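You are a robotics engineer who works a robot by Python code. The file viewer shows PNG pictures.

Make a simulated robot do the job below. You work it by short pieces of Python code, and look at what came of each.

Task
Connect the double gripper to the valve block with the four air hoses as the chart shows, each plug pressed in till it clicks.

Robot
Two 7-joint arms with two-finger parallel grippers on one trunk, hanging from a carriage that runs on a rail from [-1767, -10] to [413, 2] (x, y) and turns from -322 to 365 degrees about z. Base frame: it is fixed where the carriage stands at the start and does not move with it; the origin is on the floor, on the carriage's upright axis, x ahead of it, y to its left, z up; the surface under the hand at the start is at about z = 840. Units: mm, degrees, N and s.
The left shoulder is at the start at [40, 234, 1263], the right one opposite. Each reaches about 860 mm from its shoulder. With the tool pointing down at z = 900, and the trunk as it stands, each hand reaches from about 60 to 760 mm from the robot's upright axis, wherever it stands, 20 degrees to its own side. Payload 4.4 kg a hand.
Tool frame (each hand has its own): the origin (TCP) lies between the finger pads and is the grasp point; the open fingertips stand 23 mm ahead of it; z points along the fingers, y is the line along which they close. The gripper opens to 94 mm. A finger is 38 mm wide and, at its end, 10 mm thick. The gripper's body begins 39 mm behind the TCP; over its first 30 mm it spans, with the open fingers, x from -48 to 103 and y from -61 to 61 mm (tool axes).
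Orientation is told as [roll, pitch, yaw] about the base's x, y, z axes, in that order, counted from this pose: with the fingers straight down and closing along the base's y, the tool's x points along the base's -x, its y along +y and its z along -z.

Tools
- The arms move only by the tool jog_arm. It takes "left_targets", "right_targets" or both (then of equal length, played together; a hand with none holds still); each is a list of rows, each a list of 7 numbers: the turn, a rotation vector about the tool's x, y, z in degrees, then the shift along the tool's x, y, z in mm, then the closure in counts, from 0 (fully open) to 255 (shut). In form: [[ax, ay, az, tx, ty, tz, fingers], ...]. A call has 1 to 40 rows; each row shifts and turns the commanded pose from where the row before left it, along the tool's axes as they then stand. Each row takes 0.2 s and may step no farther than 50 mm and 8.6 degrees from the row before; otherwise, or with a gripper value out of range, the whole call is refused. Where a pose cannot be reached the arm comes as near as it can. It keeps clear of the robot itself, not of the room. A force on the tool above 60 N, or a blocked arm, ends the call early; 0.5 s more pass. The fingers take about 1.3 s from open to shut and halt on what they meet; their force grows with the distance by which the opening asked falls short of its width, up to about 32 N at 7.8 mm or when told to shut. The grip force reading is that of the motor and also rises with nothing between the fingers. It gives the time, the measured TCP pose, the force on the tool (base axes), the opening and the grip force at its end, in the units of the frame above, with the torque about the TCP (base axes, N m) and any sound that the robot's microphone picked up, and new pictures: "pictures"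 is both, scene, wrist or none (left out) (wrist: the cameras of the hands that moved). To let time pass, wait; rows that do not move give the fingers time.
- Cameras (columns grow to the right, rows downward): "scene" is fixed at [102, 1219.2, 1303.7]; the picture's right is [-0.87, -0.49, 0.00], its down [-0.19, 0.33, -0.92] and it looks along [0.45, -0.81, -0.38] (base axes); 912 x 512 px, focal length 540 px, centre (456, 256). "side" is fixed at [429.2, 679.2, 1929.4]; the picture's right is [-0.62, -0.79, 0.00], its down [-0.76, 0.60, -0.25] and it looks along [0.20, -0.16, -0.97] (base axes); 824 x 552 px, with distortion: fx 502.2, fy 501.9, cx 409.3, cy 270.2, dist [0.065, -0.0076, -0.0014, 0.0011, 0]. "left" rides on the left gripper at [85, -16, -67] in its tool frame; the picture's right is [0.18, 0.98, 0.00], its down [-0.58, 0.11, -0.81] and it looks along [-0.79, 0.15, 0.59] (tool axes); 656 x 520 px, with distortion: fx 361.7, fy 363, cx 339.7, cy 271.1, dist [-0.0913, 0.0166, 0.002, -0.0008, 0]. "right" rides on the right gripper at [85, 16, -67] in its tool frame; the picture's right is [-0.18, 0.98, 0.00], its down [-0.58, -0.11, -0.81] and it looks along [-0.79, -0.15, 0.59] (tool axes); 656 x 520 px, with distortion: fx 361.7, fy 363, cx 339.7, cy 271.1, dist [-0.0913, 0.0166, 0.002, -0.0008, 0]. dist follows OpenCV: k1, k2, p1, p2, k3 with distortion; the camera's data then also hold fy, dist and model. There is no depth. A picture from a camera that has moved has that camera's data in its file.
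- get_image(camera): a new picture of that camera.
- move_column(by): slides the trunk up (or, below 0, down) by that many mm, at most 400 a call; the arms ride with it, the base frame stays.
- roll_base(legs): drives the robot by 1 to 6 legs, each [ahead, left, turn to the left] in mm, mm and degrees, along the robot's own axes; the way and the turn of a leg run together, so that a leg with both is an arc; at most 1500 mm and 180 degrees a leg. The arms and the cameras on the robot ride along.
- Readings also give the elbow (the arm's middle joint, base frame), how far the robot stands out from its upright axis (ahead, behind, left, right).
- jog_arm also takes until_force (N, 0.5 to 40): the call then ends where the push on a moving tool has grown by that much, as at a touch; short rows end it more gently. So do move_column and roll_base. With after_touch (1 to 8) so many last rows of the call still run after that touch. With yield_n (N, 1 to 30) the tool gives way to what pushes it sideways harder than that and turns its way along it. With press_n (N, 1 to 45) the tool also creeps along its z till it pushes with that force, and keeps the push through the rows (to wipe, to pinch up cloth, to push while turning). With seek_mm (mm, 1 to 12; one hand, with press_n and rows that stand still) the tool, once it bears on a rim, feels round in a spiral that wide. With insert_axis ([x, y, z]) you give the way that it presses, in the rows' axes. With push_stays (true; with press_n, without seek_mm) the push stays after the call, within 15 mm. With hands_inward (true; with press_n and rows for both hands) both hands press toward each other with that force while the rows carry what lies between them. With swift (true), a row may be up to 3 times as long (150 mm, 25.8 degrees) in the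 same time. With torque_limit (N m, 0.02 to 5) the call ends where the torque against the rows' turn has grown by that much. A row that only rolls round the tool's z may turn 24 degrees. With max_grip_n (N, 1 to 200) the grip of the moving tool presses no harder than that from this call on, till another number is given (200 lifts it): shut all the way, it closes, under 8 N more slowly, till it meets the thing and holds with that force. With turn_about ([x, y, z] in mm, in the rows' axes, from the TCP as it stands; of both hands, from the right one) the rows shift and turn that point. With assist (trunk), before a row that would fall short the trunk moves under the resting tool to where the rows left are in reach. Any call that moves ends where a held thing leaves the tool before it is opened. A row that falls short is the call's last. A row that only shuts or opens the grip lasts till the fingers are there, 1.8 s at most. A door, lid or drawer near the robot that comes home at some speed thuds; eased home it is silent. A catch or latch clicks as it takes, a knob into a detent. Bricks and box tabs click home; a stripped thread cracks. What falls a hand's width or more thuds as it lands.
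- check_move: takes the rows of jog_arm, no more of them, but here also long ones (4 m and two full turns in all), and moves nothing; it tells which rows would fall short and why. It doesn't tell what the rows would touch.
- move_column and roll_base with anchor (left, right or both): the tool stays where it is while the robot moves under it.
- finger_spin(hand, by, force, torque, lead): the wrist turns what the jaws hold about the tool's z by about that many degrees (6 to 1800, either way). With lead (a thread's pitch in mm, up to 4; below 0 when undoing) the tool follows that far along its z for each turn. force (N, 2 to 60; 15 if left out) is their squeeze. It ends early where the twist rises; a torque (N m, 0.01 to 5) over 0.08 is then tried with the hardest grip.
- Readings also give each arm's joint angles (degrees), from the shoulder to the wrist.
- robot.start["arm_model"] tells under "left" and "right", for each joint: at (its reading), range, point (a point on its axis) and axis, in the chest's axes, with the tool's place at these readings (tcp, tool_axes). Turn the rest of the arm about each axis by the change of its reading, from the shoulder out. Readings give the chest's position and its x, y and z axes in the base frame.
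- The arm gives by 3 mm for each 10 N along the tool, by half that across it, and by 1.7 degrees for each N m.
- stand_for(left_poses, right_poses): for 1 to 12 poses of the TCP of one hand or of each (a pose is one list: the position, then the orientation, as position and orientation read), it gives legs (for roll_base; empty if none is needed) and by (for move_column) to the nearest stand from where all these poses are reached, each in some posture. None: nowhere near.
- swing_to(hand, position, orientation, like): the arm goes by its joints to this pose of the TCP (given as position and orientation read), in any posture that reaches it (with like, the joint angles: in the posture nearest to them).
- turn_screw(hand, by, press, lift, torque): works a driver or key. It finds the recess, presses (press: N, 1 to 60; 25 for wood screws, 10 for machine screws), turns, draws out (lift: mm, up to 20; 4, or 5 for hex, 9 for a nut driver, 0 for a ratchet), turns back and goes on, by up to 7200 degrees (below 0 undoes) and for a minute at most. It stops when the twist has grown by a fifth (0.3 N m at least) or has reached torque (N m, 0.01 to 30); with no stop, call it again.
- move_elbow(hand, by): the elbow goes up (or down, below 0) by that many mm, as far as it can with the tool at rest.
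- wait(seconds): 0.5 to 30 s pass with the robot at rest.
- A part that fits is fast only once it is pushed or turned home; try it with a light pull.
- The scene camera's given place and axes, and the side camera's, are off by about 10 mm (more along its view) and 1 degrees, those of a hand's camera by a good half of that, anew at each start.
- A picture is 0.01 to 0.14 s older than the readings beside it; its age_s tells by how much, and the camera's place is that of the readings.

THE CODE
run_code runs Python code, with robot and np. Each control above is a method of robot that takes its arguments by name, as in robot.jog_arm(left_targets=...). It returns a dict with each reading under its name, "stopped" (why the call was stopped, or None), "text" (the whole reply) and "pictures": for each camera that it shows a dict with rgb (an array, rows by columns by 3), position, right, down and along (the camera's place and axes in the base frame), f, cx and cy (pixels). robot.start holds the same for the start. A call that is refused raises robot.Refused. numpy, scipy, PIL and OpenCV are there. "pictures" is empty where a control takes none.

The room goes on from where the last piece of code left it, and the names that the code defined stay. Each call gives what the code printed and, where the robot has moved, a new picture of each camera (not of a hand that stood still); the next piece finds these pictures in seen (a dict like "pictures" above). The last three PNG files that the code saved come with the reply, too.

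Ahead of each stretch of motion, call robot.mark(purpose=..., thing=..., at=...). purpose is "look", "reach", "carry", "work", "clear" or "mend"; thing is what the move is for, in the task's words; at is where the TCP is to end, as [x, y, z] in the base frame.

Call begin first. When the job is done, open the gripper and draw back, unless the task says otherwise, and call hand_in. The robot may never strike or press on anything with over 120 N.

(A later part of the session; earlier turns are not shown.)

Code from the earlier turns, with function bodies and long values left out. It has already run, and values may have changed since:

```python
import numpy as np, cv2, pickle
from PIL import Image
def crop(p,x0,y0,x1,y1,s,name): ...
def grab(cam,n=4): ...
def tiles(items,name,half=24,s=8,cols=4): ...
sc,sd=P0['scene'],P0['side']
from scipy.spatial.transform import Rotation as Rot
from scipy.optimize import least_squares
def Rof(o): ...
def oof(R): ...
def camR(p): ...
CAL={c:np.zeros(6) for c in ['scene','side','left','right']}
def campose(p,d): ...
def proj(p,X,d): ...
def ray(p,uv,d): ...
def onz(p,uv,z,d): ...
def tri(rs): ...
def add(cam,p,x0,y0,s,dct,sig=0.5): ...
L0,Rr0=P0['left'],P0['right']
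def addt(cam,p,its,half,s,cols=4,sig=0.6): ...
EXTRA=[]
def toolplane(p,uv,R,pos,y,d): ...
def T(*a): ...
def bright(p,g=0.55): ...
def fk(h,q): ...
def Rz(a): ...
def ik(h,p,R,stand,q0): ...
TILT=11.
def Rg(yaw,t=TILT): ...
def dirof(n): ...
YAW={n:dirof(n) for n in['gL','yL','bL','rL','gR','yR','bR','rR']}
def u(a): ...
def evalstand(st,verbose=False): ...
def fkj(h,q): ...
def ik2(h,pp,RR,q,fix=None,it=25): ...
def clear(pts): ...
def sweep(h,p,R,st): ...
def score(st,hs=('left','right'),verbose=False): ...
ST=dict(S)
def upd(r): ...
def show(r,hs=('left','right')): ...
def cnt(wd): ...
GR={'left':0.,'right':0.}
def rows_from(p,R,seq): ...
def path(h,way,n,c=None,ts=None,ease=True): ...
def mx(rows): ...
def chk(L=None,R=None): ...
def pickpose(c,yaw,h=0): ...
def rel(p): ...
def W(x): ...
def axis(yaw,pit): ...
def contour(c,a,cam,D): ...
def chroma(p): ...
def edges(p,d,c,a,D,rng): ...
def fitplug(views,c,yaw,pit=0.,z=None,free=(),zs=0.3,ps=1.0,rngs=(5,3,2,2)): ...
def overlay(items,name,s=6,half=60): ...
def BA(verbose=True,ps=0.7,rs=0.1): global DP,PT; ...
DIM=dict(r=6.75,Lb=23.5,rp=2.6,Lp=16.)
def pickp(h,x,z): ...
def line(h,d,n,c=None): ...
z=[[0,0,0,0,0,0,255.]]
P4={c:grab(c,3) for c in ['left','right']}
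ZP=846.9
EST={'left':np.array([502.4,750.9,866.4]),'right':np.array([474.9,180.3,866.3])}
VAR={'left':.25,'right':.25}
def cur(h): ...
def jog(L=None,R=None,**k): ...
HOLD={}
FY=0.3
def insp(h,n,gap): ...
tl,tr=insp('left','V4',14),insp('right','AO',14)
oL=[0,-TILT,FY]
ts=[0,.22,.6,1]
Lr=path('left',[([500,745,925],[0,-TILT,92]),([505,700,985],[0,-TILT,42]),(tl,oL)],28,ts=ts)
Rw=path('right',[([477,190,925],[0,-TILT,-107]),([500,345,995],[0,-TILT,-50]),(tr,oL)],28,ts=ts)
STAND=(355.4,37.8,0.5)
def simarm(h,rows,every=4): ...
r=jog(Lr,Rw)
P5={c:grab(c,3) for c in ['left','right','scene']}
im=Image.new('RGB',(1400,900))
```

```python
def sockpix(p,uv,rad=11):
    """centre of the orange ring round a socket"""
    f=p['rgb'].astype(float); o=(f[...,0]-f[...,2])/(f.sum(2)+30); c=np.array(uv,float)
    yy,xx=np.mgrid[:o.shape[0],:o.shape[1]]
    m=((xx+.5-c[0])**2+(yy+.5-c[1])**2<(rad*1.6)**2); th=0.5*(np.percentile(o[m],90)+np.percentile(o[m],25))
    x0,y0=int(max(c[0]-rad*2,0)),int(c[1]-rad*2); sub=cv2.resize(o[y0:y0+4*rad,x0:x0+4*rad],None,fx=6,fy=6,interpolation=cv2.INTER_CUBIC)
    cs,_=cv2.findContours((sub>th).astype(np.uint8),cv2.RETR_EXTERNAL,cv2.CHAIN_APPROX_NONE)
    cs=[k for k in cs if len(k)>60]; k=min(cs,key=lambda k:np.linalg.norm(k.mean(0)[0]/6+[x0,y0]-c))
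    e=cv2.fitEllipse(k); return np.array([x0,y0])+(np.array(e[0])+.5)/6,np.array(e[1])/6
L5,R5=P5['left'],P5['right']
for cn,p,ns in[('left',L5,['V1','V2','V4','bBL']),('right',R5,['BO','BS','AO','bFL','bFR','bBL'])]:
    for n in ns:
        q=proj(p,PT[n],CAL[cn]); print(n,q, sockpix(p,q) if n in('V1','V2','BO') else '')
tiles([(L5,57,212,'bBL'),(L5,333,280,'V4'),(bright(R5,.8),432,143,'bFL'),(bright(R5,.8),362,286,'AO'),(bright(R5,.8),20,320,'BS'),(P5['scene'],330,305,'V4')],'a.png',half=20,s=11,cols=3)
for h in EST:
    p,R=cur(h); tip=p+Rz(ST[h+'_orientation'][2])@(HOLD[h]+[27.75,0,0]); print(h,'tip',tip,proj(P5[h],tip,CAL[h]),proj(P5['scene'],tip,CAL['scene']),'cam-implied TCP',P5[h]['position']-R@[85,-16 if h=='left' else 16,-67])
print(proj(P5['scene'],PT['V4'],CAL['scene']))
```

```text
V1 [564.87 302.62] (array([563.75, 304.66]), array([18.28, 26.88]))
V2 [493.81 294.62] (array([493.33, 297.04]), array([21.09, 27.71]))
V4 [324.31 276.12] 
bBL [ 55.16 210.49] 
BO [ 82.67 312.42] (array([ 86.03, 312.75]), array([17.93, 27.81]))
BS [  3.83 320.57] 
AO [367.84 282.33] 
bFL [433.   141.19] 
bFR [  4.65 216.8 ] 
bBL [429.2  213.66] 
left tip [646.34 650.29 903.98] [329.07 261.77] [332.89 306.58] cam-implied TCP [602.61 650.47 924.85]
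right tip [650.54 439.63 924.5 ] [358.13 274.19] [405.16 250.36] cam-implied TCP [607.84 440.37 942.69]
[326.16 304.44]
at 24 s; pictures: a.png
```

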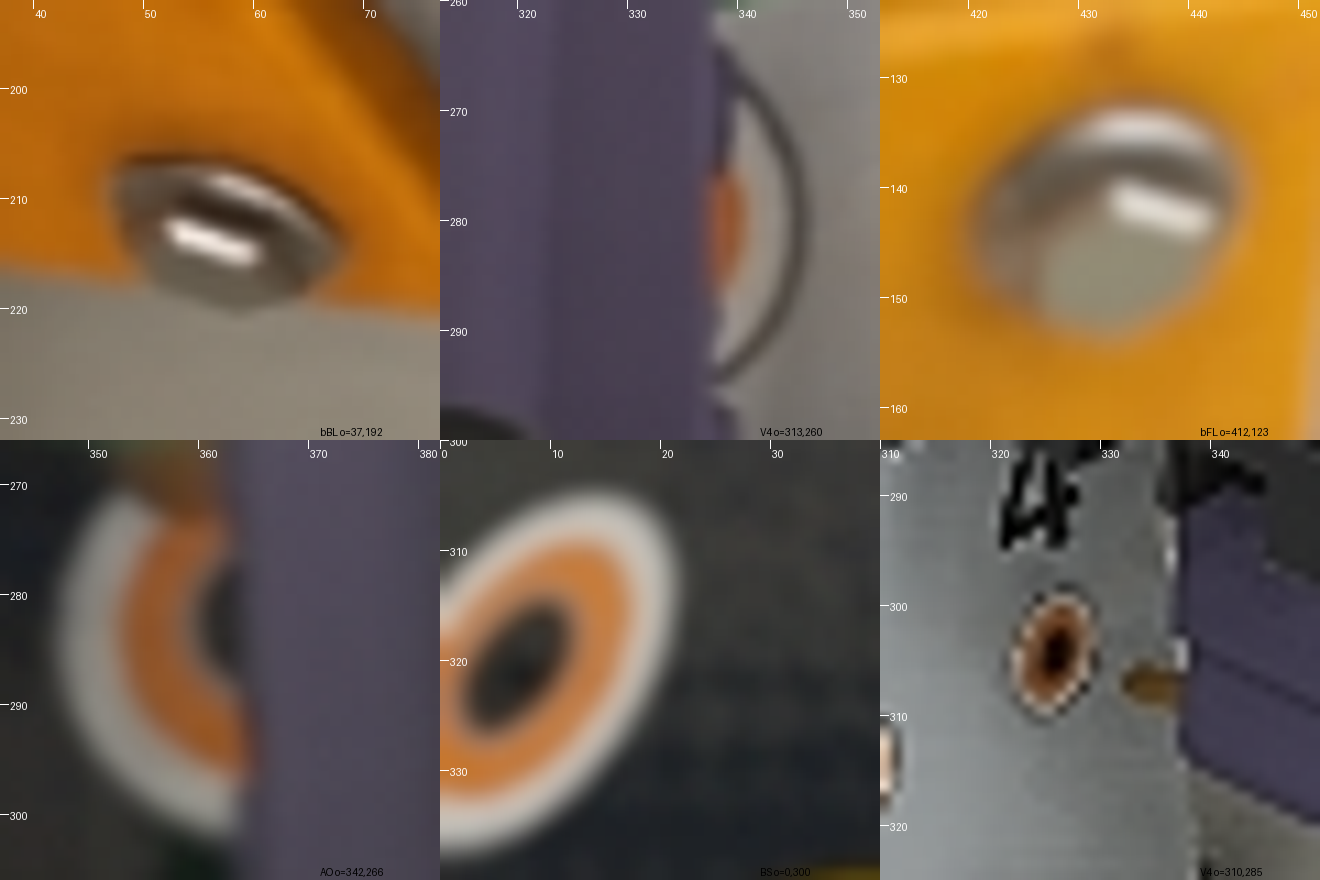

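```python
add('left',L5,0,0,1,dict(V1=(563.75,304.66),V2=(493.33,297.04)),0.4); add('left',L5,0,0,1,dict(V4=(326,278.7),bBL=(57.3,213.2)),1.0)
add('right',R5,0,0,1,dict(BO=(86.03,312.75),BS=(7,320.8)),0.5); add('right',R5,0,0,1,dict(AO=(366.3,283.7),bFL=(432.3,143.3)),1.0)
BA(['V1','V2','V3','V4','AO','AS','BO','BS'])
CO={'left':np.array([85,-15.9,-67.2]),'right':np.array([85,15.9,-67.2])}
def tcp_from(h,p,dp):
    R=cur(h)[1]; return p['position']+camR(p)@dp[:3]-R@CO[h]
for h,n in(('left','V4'),('right','AO')):
    t=tcp_from(h,P5[h],DP[id(P5[h])]); print(h,'TCP by camera',t,'EST',EST[h],'wanted',insp(h,n,0))
```

```text
cost 29.75391741617659 180
scene [-8.27  3.3   8.39  0.26  0.11  0.35] +- [1.66 1.49 1.52 0.09 0.1  0.11]
side [ 0.89 -0.11  5.58 -0.4  -0.4  -0.3 ] +- [3.76 4.   1.69 0.21 0.2  0.1 ]
left [-4.02 -0.23  7.43 -0.15  0.15  0.01] +- [0.53 0.53 0.61 0.14 0.12 0.1 ]
right [-1.45 -1.27 10.68  0.44  0.14 -0.28] +- [0.69 0.65 0.71 0.23 0.22 0.12]
 pic left [ 284.5  479.7 1263.6] [ 0.01  0.26  0.1  -0.11  0.05 -0.01]
 pic right [ 506.3   90.3 1240.5] [ 0.04 -0.   -0.15  0.01  0.02 -0.  ]
 pic left [ 287.3  556.7 1263.9] [ 0.08 -0.45 -0.57  0.12 -0.02 -0.01]
 pic left [535.1 658.4 991.9] [-0.56  0.24 -0.13 -0.03 -0.03  0.  ]
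 pic right [537.6 257.6 991.5] [-0.01  0.12 -0.06 -0.   -0.    0.  ]
 pic left [506.5 633.8 974.4] [-0.17 -0.47 -0.34  0.03 -0.01  0.01]
 pic right [511.9 456.3 992.8] [ 0.08 -0.17 -0.37  0.01 -0.01 -0.01]
AO [662.27 441.93 923.62] +- [0.88 0.62 0.65] maxres 0.4
AS [662.11 388.1  923.64] +- [0.97 0.82 0.7 ] maxres 0.5
BO [663.26 297.9  923.57] +- [0.75 0.88 0.66] maxres 0.4
BS [663.22 243.61 923.65] +- [0.71 0.92 0.67] maxres 0.4
V1 [660.66 776.79 904.74] +- [0.86 0.81 0.62] maxres 0.4
V2 [660.61 734.6  904.75] +- [0.85 0.71 0.63] maxres 0.4
V3 [660.65 692.26 904.73] +- [0.92 0.79 0.66] maxres 0.3
V4 [660.63 650.67 904.76] +- [0.87 0.65 0.64] maxres 0.4
left TCP by camera [602.18 650.1  924.38] EST [601.84 649.98 923.48] wanted [616.13 650.43 924.26]
right TCP by camera [607.5  440.62 942.51] EST [607.7 439.7 943.9] wanted [619.43 441.71 943.02]
at 24 s; pictures: none, as the robot has not moved
```

```python
robot.mark(purpose='work',thing='green plug into valve 4',at=[float(x) for x in insp('left','V4',-16)])
r=jog(line('left',[10.5,0.35,0.3],3),line('right',[8.5,1.1,0.4],3))
def press(h,N=22,seek=4):
    ax=[float(v) for v in cur(h)[1].T@u(FY)]
    rows=[[0,0,0,0,0,0,255.]]*3
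    r=jog(**{('L' if h=='left' else 'R'):rows},press_n=N,seek_mm=seek,insert_axis=ax)
    return r
r=press('left'); print(r['text']); print(insp('left','V4',-16))
```

```text
t: 29.6
left_position: [630.2, 649.5, 925.8]
left_orientation: [-0.2, -10.3, 0.4]
left_wrist_force: [-5.9, -0.6, -1.2]
left_mean force: [-5.99, -0.42, 1.54]
left_moment: [0.05, -0.32, -0.12]
left_width: 12.7
left_gripper_force: 31.5
left_joint angles: [65.2, 46.5, -78.1, 74.9, 77.3, -69.4, -10.0]
left_elbow: [293.6, 567.9, 1150.8]
right_position: [612.7, 442.3, 943.7]
right_orientation: [0.3, -10.6, -0.1]
right_wrist_force: [-0.2, -0.5, -0.5]
right_mean force: [0.14, -0.06, -0.09]
right_moment: [0.0, -0.04, 0.06]
right_width: 12.3
right_gripper_force: 31.5
right_joint angles: [78.5, -16.0, -104.0, 65.3, -105.1, 81.3, -56.9]
right_elbow: [720.5, 156.8, 1186.6]
left joints allow a turn about the tool's z of: [160.0, -180.0]
the left tool went since the first touch: [14.6, -0.3, 1.4]
trunk travel left (down, up): [-401.0, 369.0]
robot x, y, heading: [354.4, 3.8, 37.7]
stands out: [659.0, 94.0, 559.0, 305.0]
chest position: [355.1, 1.0, 1263.7]
chest axes: [[0.7907, 0.6123, -0.0009], [-0.6123, 0.7907, 0.0005], [0.001, 0.0002, 1.0]]
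heard: snap
stopped in row 3 (left hand): it sank and bears again, or is held from two sides; the commanded pose is now the measured one
[632.13 650.52 924.26]
at 30 s; pictures: scene, right, left, side
```

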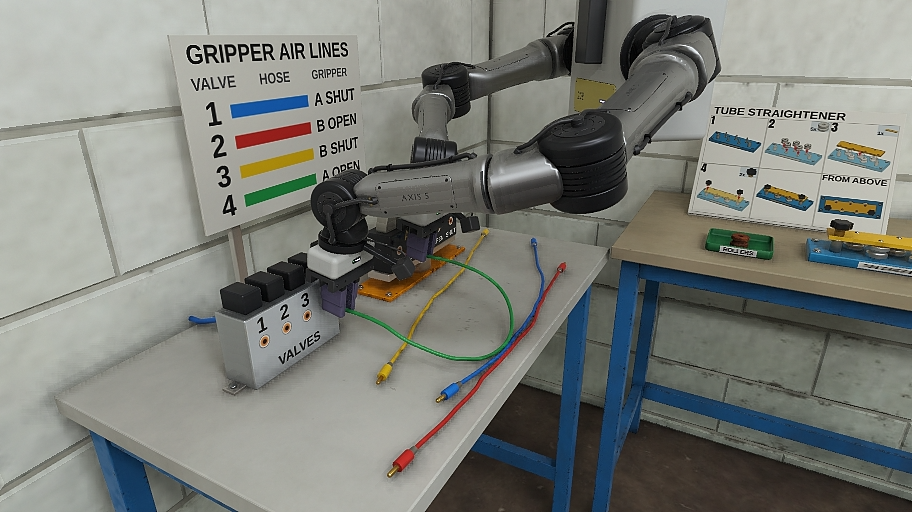

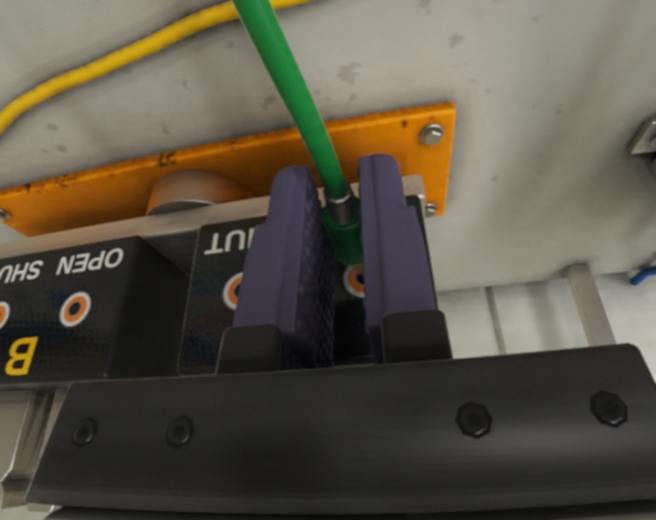

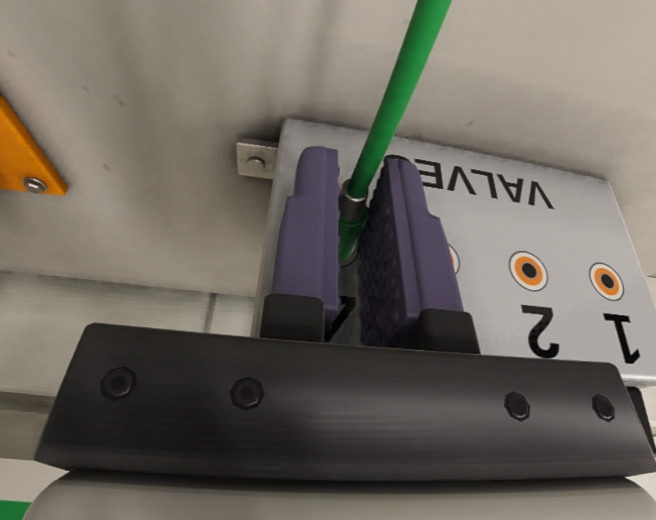

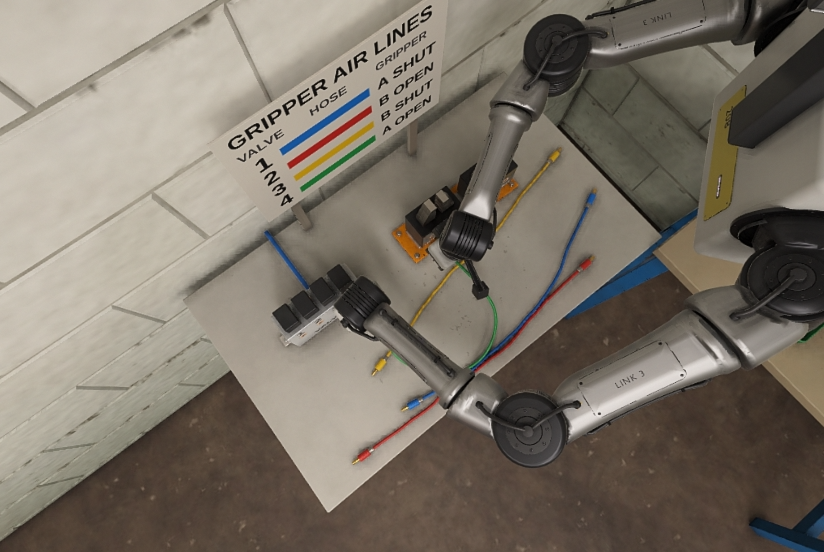

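```python
P6={c:grab(c,3) for c in ['left','right']}
def locate(h,p,obs):
    """TCP place from socket pixels (rotation from the readings)"""
    def f(d): return np.r_[np.concatenate([(proj(p,PT[n],CAL[h]+d)-np.array(uv))/s for n,(uv,s) in obs.items()]),d/[3,3,3,.1,.1,.1]]
    s=least_squares(f,np.zeros(6)); return tcp_from(h,p,s.x),np.abs(s.fun).max()
def auto(h,p,ns,rad=12):
    o={}
    for n in ns:
        try:
            q,e=sockpix(p,proj(p,PT[n],CAL[h]),rad); o[n]=(q,.4)
        except Exception as ex: print(n,'not seen')
    return o
print(locate('left',P6['left'],auto('left',P6['left'],['V1','V2'],14)),insp('left','V4',-16))
o=auto('right',P6['right'],['BO']); print(o, proj(P6['right'],PT['AO'],CAL['right']),proj(P6['right'],PT['bFL'],CAL['right']))
im=Image.new('RGB',(1400,900))
for k,h in enumerate(['left','right']): im.paste(Image.fromarray(bright(P6[h],.6)['rgb']).crop((270,130,410,310)).resize((700,900),Image.BICUBIC),(700*k,0))
im.save('a.png')
tiles([(bright(P6['right'],.8),432,135,'bFL'),(bright(P6['right'],.8),360,280,'AO'),(bright(P6['right'],.8),238,290,'AS')],'b.png',half=22,s=10,cols=3)
```

```text
(array([630.81, 651.37, 926.05]), np.float64(0.28580143431611305)) [632.13 650.52 924.26]
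{'BO': (array([ 75.26, 309.17]), 0.4)} [362.08 276.12] [430.32 133.19]
at 30 s; pictures: a.png, b.png
```

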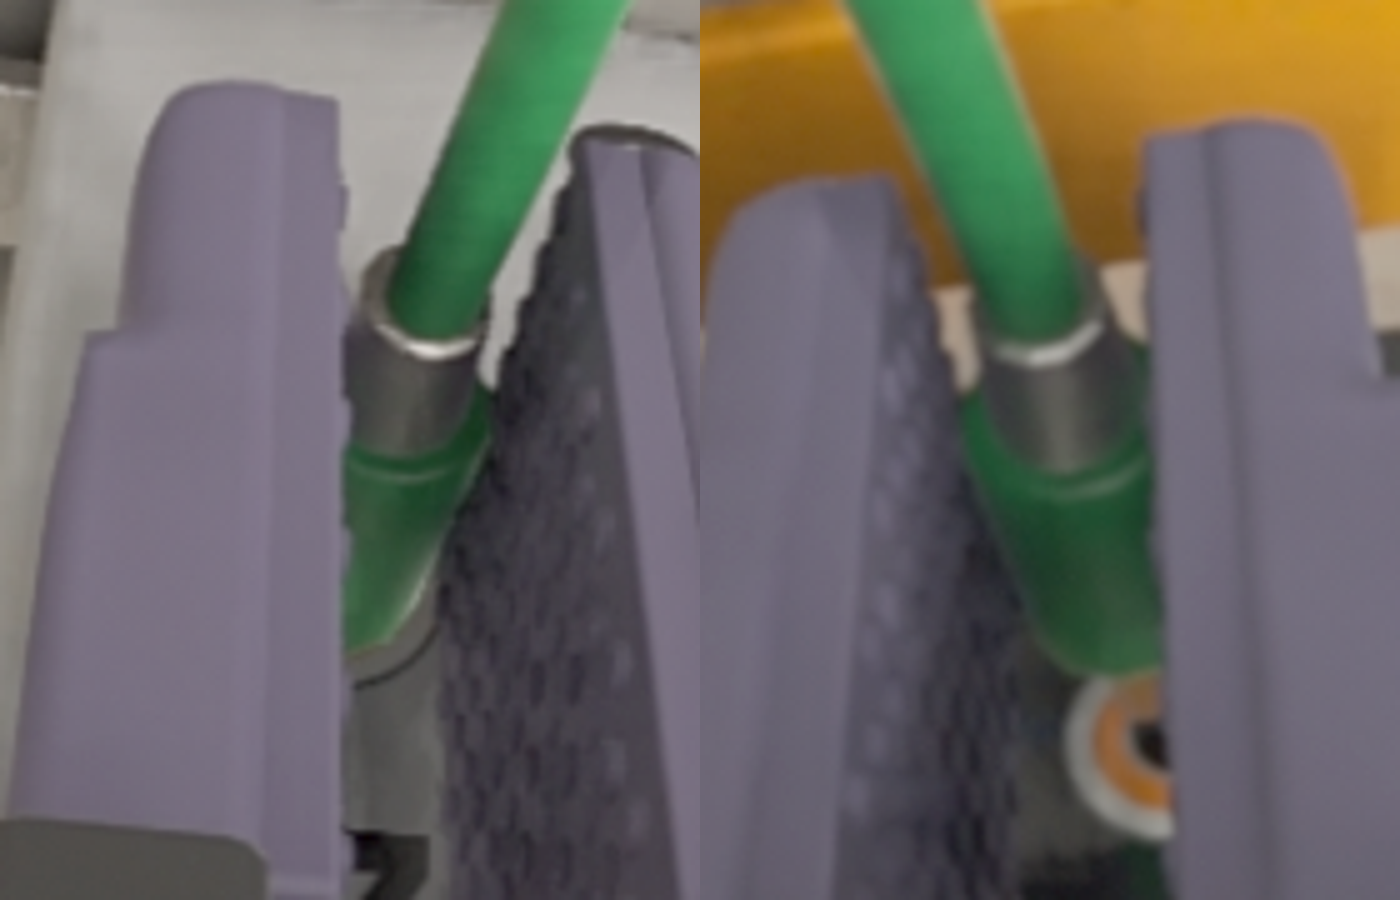

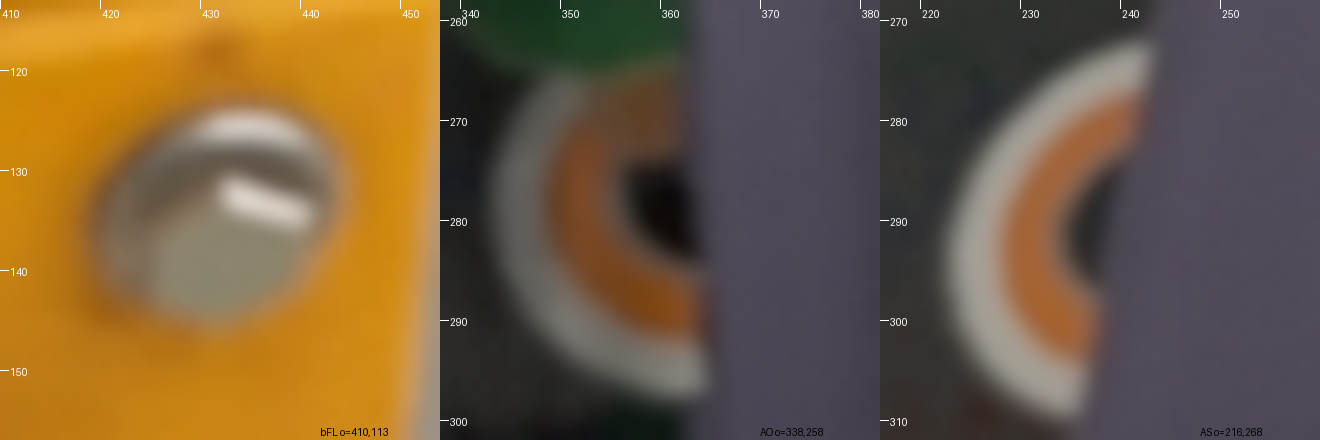

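```python
robot.mark(purpose='work',thing='green plug into A OPEN',at=[float(x) for x in insp('right','AO',-16)])
r=press('right'); show(r); print(insp('right','AO',-16))
```

```text
t 34.0 stopped: stopped in row 3 (right hand): it sank and bears again, or is held from two sides; the commanded pose is now the measured one
left [630.2, 649.5, 925.8] [-0.2, -10.3, 0.4] F [-4.4, -0.4, -1.1] M [0.03, -0.12, -0.04] w 12.7 g 32.5 
   q [65.2, 46.5, -78.1, 74.8, 77.3, -69.4, -10.0] elbow [293.6, 567.9, 1150.8]
right [635.3, 442.7, 944.9] [0.6, -8.3, 0.2] F [-2.9, 0.1, 0.2] M [0.01, 0.08, -0.03] w 12.3 g 32.0 
   q [78.6, -13.5, -102.7, 64.6, -103.7, 79.8, -60.7] elbow [735.9, 148.1, 1183.9]
   left_mean force : [-3.02, -0.67, -1.77]
   right_mean force : [-5.61, 0.34, 1.1]
   right joints allow a turn about the tool's z of : [240.0, -110.0]
   the right tool went since the first touch : [11.0, 0.0, 1.3]
   heard : snap
   stopped in row 3 (right hand) : it sank and bears again, or is held from two sides; the commanded pose is now the measured one
[635.43 441.79 943.02]
at 34 s; pictures: scene, right, side
```

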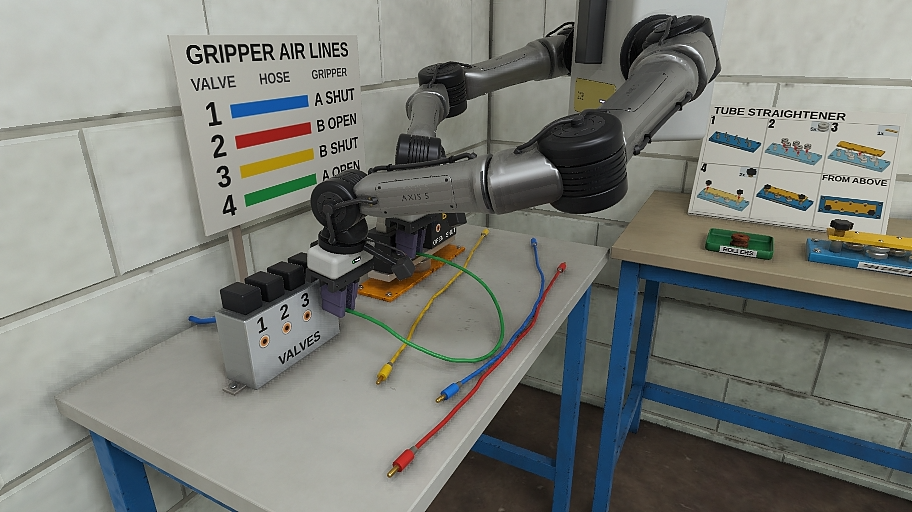

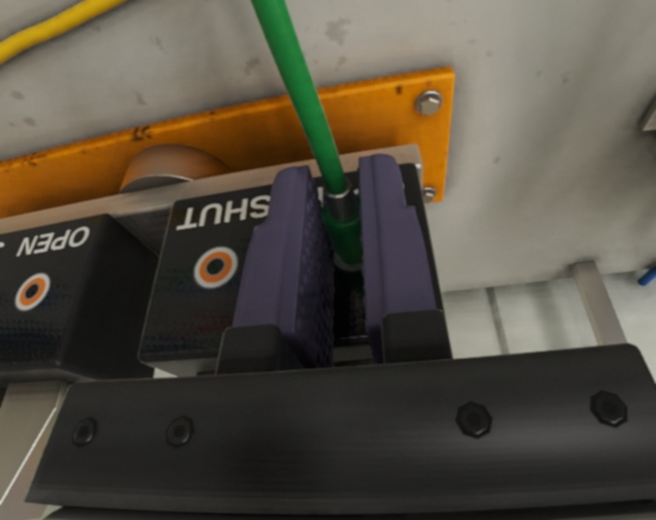

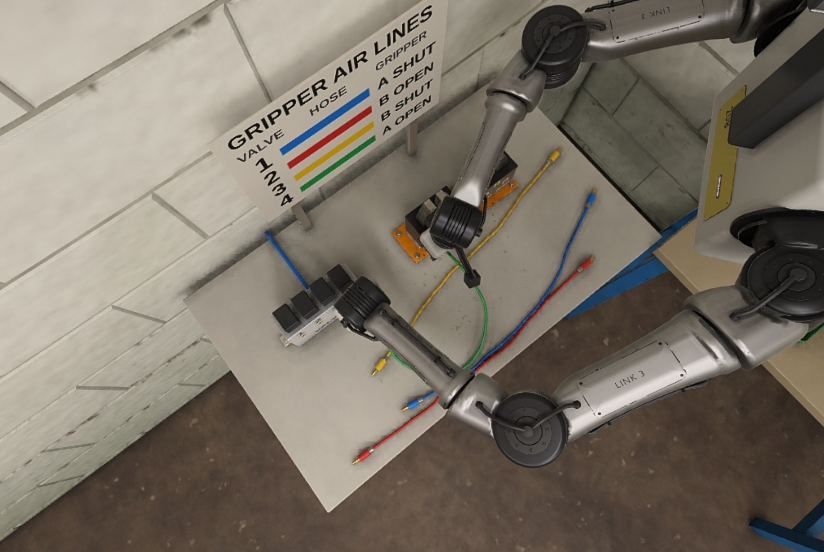

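```python
def pull(d=3.0):
    st=[[0,0,0,0,0,0,255.]]*3
    r=jog(line('left',-u(FY)*d,2)+st,line('right',-u(FY)*d,2)+st); show(r); return r
robot.mark(purpose='work',thing='green plugs: light pull',at=[float(x) for x in EST['left']-[3,0,0]])
r=pull()
```

```text
t 35.1 stopped: None
left [630.2, 649.5, 925.8] [-0.3, -10.3, 0.4] F [-0.2, 0.0, -0.9] M [0.02, -0.03, 0.03] w 12.7 g 31.9 
   q [65.1, 46.6, -78.1, 75.0, 77.3, -69.4, -10.0] elbow [295.5, 568.5, 1153.1]
right [635.2, 442.8, 944.9] [0.5, -8.5, 0.0] F [-0.2, 0.0, 0.6] M [0.03, 0.01, 0.03] w 12.3 g 32.1 
   q [78.5, -13.7, -102.8, 64.7, -103.9, 79.8, -60.4] elbow [733.4, 147.9, 1186.0]
   left_mean force : [-0.13, -0.05, -1.02]
   right_mean force : [-0.44, 0.06, -0.39]
   left joints allow a turn about the tool's z of : [160.0, -180.0]
   right joints allow a turn about the tool's z of : [240.0, -110.0]
at 35 s; pictures: scene, side
```

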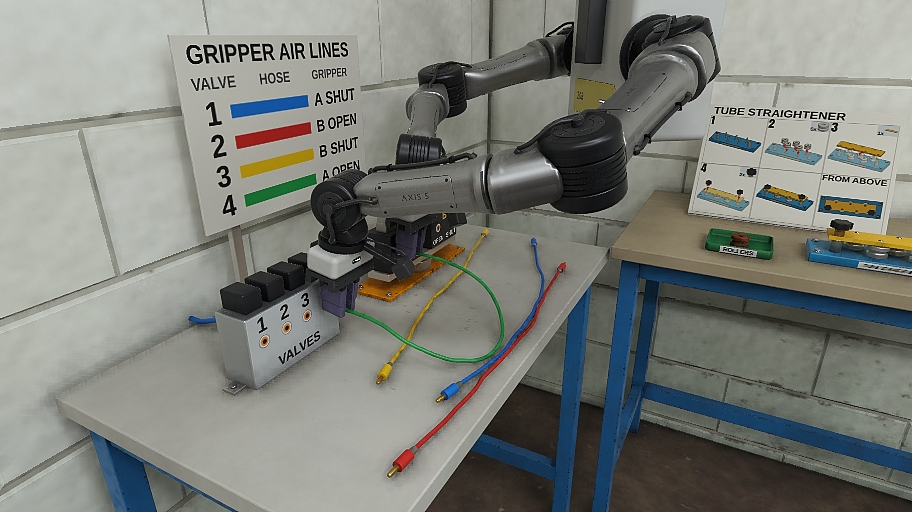

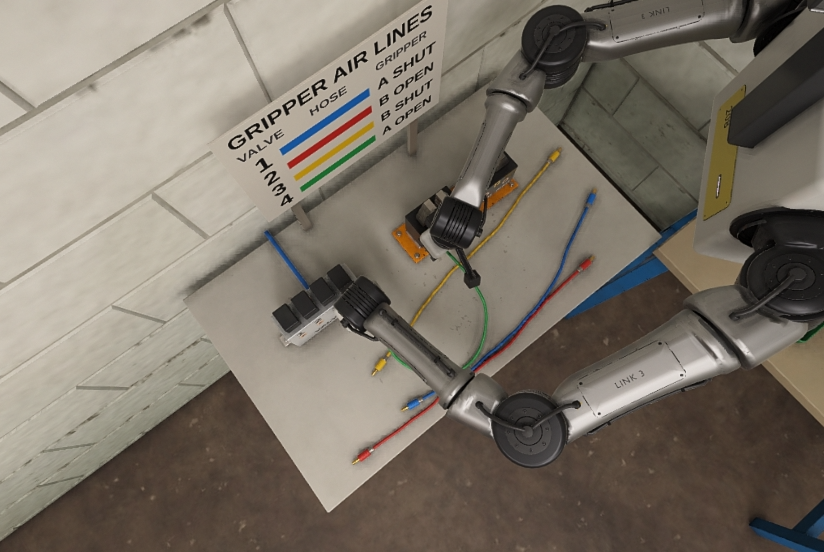

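```python
r=pull(3.5)
```

```text
t 36.2 stopped: None
left [630.2, 649.3, 925.8] [-0.2, -10.3, 0.5] F [6.5, 2.6, -4.3] M [0.04, 0.06, 0.1] w 12.7 g 31.7 
   q [65.0, 46.9, -78.1, 75.5, 77.1, -69.3, -9.6] elbow [290.3, 569.5, 1150.9]
right [635.1, 442.8, 944.8] [0.6, -8.8, 0.1] F [5.8, 1.6, -3.3] M [0.05, -0.03, 0.06] w 12.3 g 31.6 
   q [78.5, -13.8, -103.0, 64.8, -104.0, 79.9, -60.0] elbow [733.8, 148.7, 1185.8]
   left_mean force : [5.48, 2.77, -4.94]
   right_mean force : [5.25, 1.38, -3.75]
   left joints allow a turn about the tool's z of : [160.0, -180.0]
   right joints allow a turn about the tool's z of : [240.0, -110.0]
at 36 s; pictures: scene, side
```

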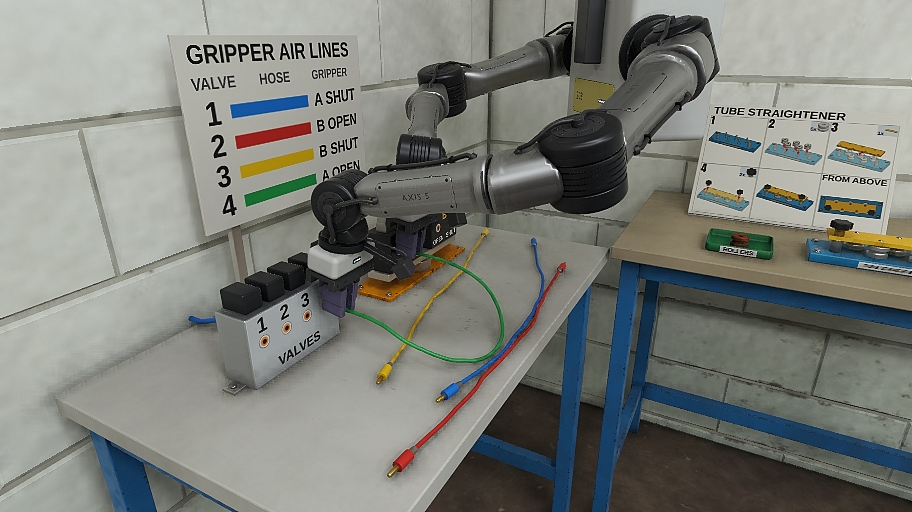

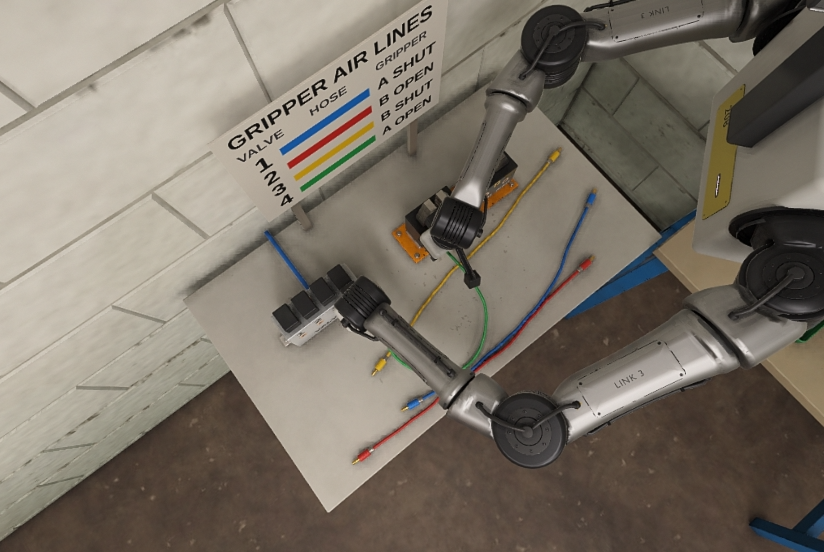

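```python
P7={c:grab(c,3) for c in ['scene','side']}
print('wall joint',T(('left',L5,(216,305)),('right',R5,(488,292))),T(('left',L5,(216,305)),('left',L0,(322,300))))
def plane2(p,cn,a,b):
    c,v=ray(p,a,CAL[cn]); _,w=ray(p,b,CAL[cn]); n=np.cross(v,w); n[2]=0; n/=np.linalg.norm(n); return n[:2],n@c
A=[plane2(L5,'left',(217,303),(213,333)),plane2(R5,'right',(488,292),(499,352)),plane2(L0,'left',(322,283),(321,335))]
print('vertical joint xy',np.linalg.lstsq(np.array([a[0] for a in A]),np.array([a[1] for a in A]),rcond=None)[0])
A=[plane2(sc,'scene',(490,20),(486,200)),plane2(sd,'side',(562,120),(629,3))]
print('room corner xy',np.linalg.solve(np.array([a[0] for a in A]),np.array([a[1] for a in A])))
crop(P7['side'],340,130,630,480,4,'a.png')
crop(P7['scene'],330,220,590,490,5,'b.png')
o=sweep('right',pickpose(PT['yR'],-71,0),Rg(-71),STAND)
for a in sorted(o,key=lambda a:a[2][2]): print('%.0f %.0f'%a[:2],a[2].round(0),a[3].round(0))
```

```text
wall joint [926.76 560.43 833.33] [974.46 559.91 826.81]
vertical joint xy [951.86 564.21]
room corner xy [ 776.28 -173.76]
8 -18 [  91.   11. -139.  123. -111.   57.   46.] [ 858.   24. 1248.]
15 -31 [  86.   17. -132.  123. -113.   65.   42.] [ 871.   -9. 1214.]
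21 -37 [  80.   22. -125.  123. -115.   73.   38.] [ 877.  -39. 1181.]
21 -36 [  74.   25. -118.  123. -117.   80.   35.] [ 876.  -64. 1150.]
21 -30 [  67.   28. -111.  123. -119.   86.   32.] [ 870.  -86. 1120.]
21 -21 [  61.   30. -104.  123. -122.   91.   28.] [ 861. -106. 1092.]
19 -8 [  55.   31.  -97.  123. -125.   96.   25.] [ 848. -123. 1065.]
14 8 [  49.   31.  -90.  123. -128.  101.   21.] [ 832. -138. 1040.]
9 27 [  42.   31.  -83.  123. -131.  106.   17.] [ 813. -151. 1016.]
4 49 [  36.   30.  -76.  123. -135.  111.   13.] [ 791. -161.  992.]
at 36 s; pictures: a.png, b.png
```

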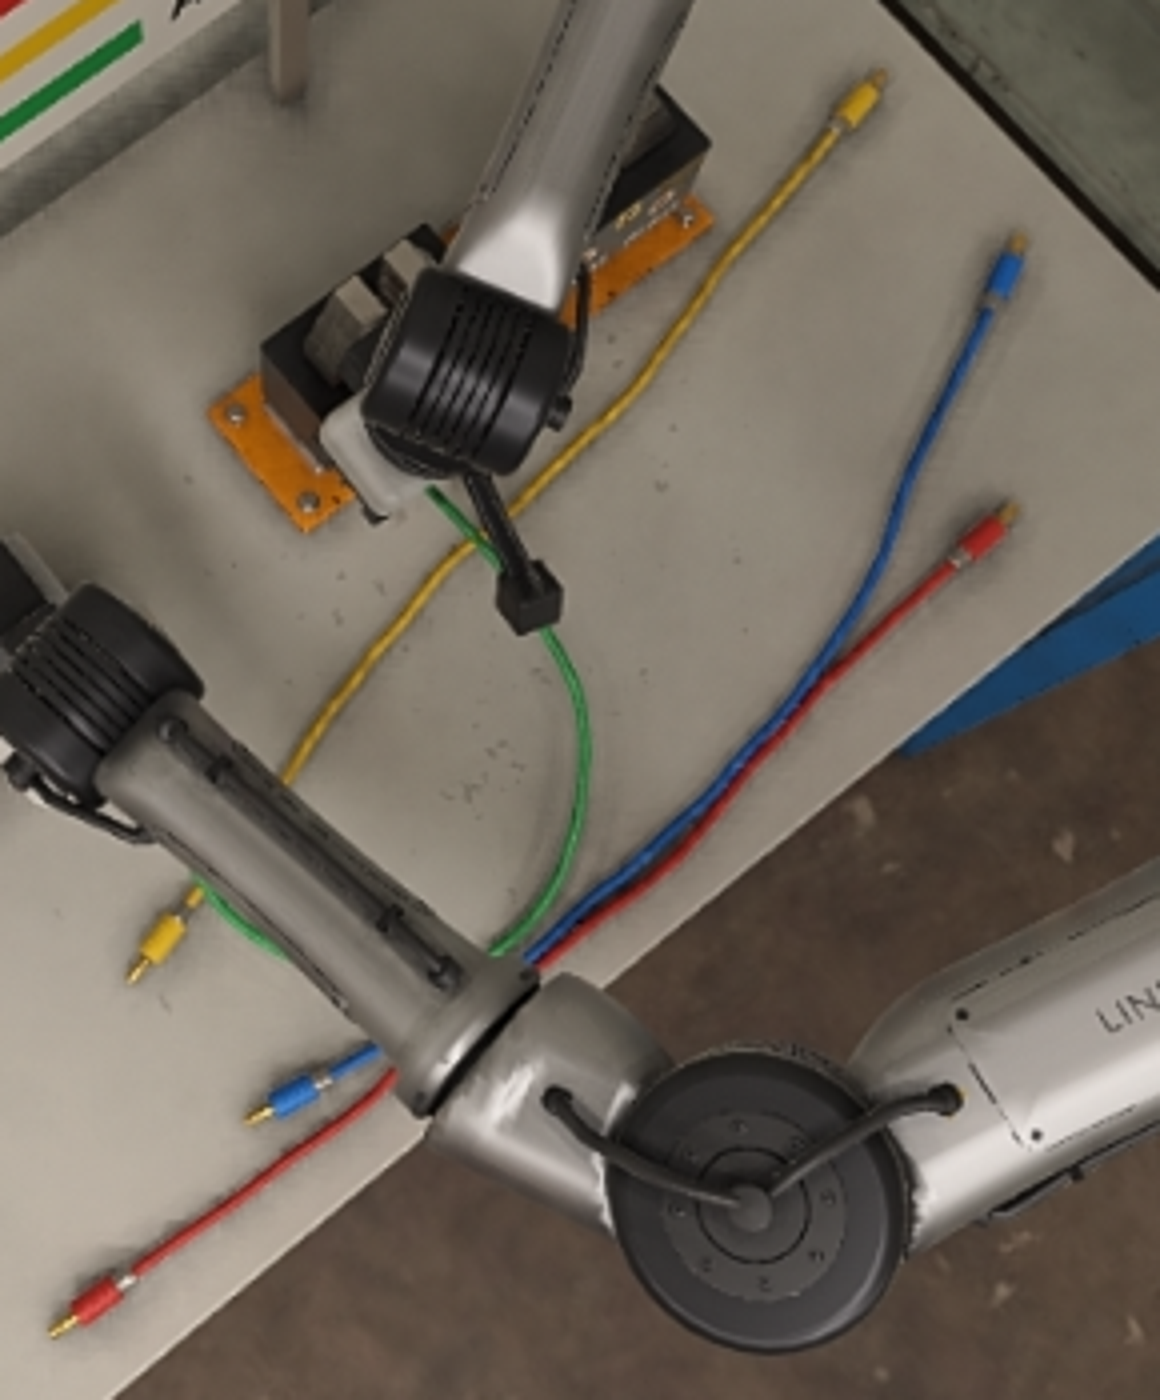

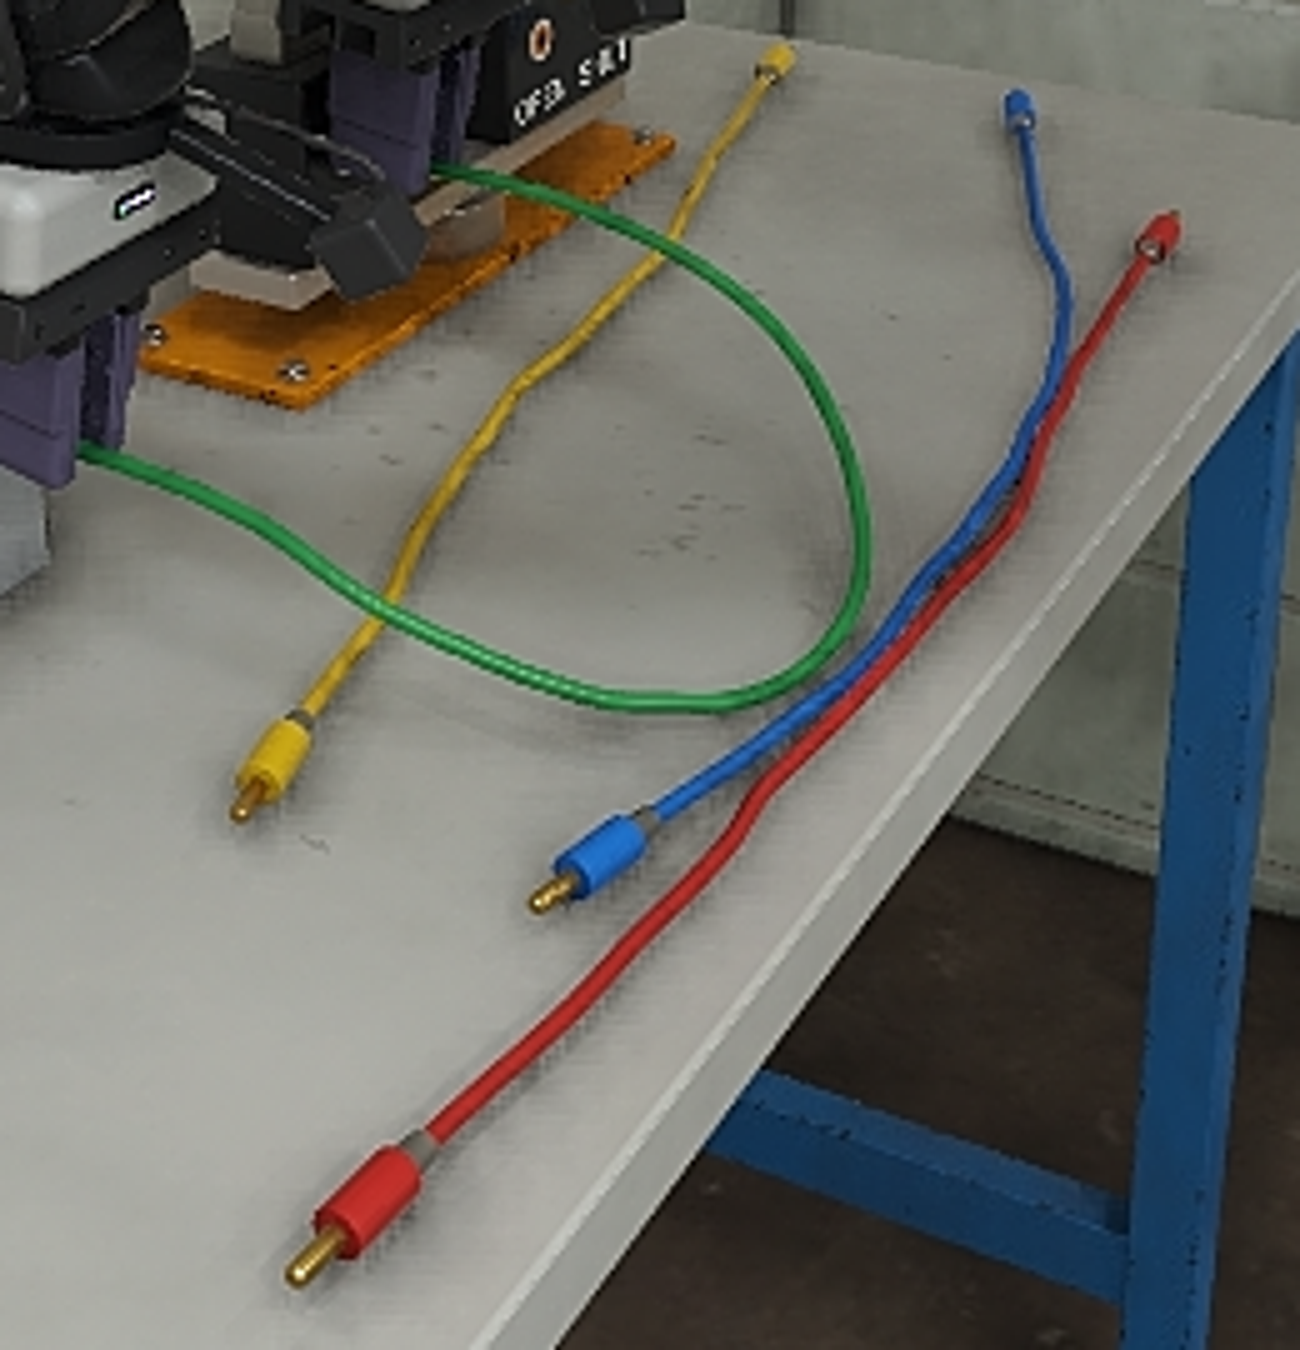

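```python
for uv in[(231,372),(150,442),(45,530)]: print('wall foot',onz(sd,uv,0,CAL['side']))
curve=np.array([(80,450),(170,482),(260,525),(320,570),(385,612),(480,655),(560,688),(640,705),(720,703),(790,680),(845,630)])/5+[330,220]
cs=np.vstack([np.linspace(a,b,20) for a,b in zip(curve[:-1],curve[1:])])
for X,Y in[(200,883),(230,920),(280,952)]:
    c,v=ray(P7['side'],(340+X/4,130+Y/4),CAL['side']); Q=np.array([c+v*(z-c[2])/v[2] for z in np.arange(843,915,.5)]); U=proj(P7['scene'],Q,CAL['scene'])
    d=np.linalg.norm(U[:,None]-cs[None],axis=2).min(1); print('green',Q[d.argmin()],d.min())
AL={'left':17.8,'right':15.0}
tl=pickpose(PT['yL'],YAW['yL'],70)+u(YAW['yL'])*18; tr=pickpose(PT['yR'],-72,70); print(tl,tr)
EST['left']=np.array([627.0,650.2,926.3]); EST['right']=np.array([631.7,442.4,945.3])
ts=[0,.16,.55,1]
Lr=path('left',[([612,651,965],[0,-TILT,3]),([560,675,975],[0,-TILT,55]),(tl,[0,-TILT,YAW['yL']])],22,c=cnt(36),ts=ts)
Rw=path('right',[([612,440,985],[0,-TILT,-2]),([575,250,1000],[0,-TILT,-40]),(tr,[0,-TILT,-72])],22,c=cnt(36),ts=ts)
print(mx(Lr),mx(Rw)); chk(Lr,Rw); simarm('right',Rw,3)
```

```text
wall foot [ 919.13 1154.23    0.  ]
wall foot [ 888.77 1510.02    0.  ]
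wall foot [ 860.39 1919.38    0.  ]
green [529.58 657.02 892.5 ] 0.2890445725337448
green [506.14 656.07 884.  ] 0.12450010713832897
green [478.51 645.32 870.  ] 0.23984130829145214
[524.2  691.82 936.7 ] [652.19  98.68 936.7 ]
(np.float64(9.7), np.float64(10.6)) (np.float64(7.0), np.float64(37.1))
every row is in reach
2 [  81.  -15. -102.   68. -103.   83.  -56.] elbow [ 731.  154. 1203.] clear 84
5 [  83.  -14. -101.   72. -102.   86.  -48.] elbow [ 734.  154. 1212.] clear 102
8 [  83.   -6. -100.   94. -102.   91.  -19.] elbow [ 777.  121. 1211.] clear 63
11 [  81.    3. -100.  113. -100.   95.   10.] elbow [ 816.   78. 1199.] clear 24
14 [  79.   11. -101.  124. -102.   95.   27.] elbow [ 844.   34. 1184.] clear -4
17 [  76.   20. -104.  130. -106.   93.   34.] elbow [ 868.  -22. 1169.] clear -28
20 [  74.   28. -107.  131. -110.   91.   35.] elbow [ 882.  -72. 1161.] clear -42
21 [  74.   29. -107.  131. -111.   90.   35.] elbow [ 884.  -83. 1160.] clear -44
at 36 s; pictures: scene, side
```

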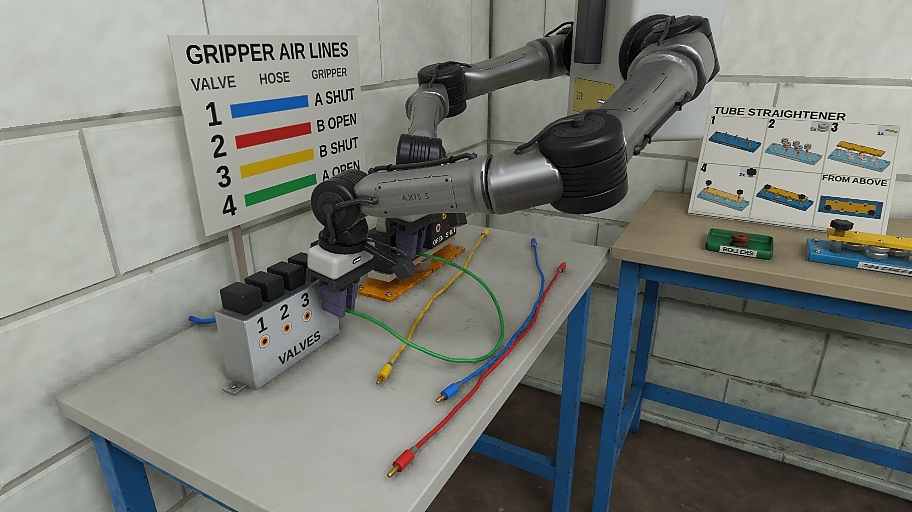

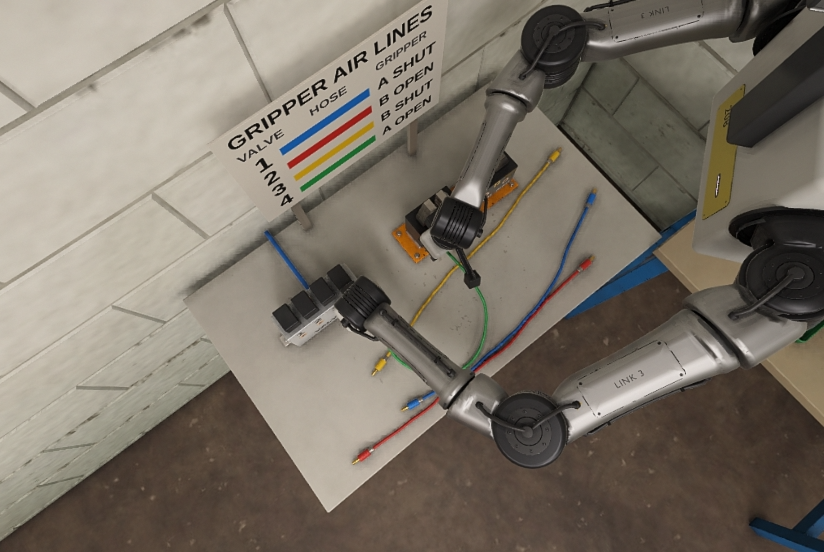

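```python
crop(bright(sd,.8),0,330,300,552,4,'a.png')
crop(bright(sd,.7),480,20,680,200,6,'b.png')
for st in[(320,31,0),(300,29,0),(300,29,-40)]:
    print(st)
    for h,n,p,R in [('right','yR',tr,Rg(-72)),('right','AS',insp('right','AS',14),Rg(0)),('right','rR',pickpose(PT['rR'],-88,0),Rg(-88)),('right','BS',insp('right','BS',-16),Rg(0)),('left','V1',insp('left','V1',-16),Rg(0))]:
        o=sweep(h,p,R,st)
        if not o: print(n,'none'); continue
        a=min(o,key=lambda a:abs(a[2][2]-(-104 if h=='right' else -78))); print('  ',n,'%.0f %.0f'%a[:2],a[2].round(0),a[3].round(0))
```

```text
(320, 31, 0)
   yR 20 6 [  75.   27. -105.  124. -109.   90.   23.] [ 834. -128. 1163.]
   AS 8 70 [  81.  -15. -107.   74. -104.   80.  -56.] [ 710.  105. 1196.]
   rR 13 65 [  55.  -10. -105.  101. -117.   96.   55.] [ 678.   50. 1046.]
   BS 26 43 [  75.    8. -102.  106. -116.   89.  -47.] [ 797.  -15. 1161.]
   V1 30 66 [ 70.  39. -79.  32.  90. -68. -41.] [ 374.  556. 1164.]
(300, 29, 0)
   yR 24 30 [  75.   26. -104.  120. -109.   90.   18.] [ 810. -144. 1167.]
   AS 7 72 [  80.  -16. -107.   70. -104.   79.  -61.] [ 688.   96. 1196.]
   rR 14 78 [  56.   -9. -105.  101. -116.   96.   52.] [ 665.   36. 1050.]
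   BS 28 53 [  76.    8. -101.  103. -116.   87.  -52.] [ 776.  -29. 1164.]
   V1 26 66 [ 70.  39. -78.  28.  91. -68. -42.] [ 379.  551. 1164.]
(300, 29, -40)
   yR 21 25 [  79.   27. -101.  123. -104.   93.   19.] [ 815. -145. 1148.]
   AS 8 68 [  84.  -15. -104.   73. -102.   82.  -60.] [ 696.   94. 1180.]
   rR 14 64 [  59.   -9. -102.  105. -112.   99.   55.] [ 674.   44. 1029.]
   BS 30 55 [  85.    7. -105.  106. -107.   83.  -49.] [ 783.  -18. 1185.]
   V1 34 66 [ 73.  42. -78.  36.  89. -71. -37.] [ 360.  565. 1143.]
at 36 s; pictures: a.png, b.png
```

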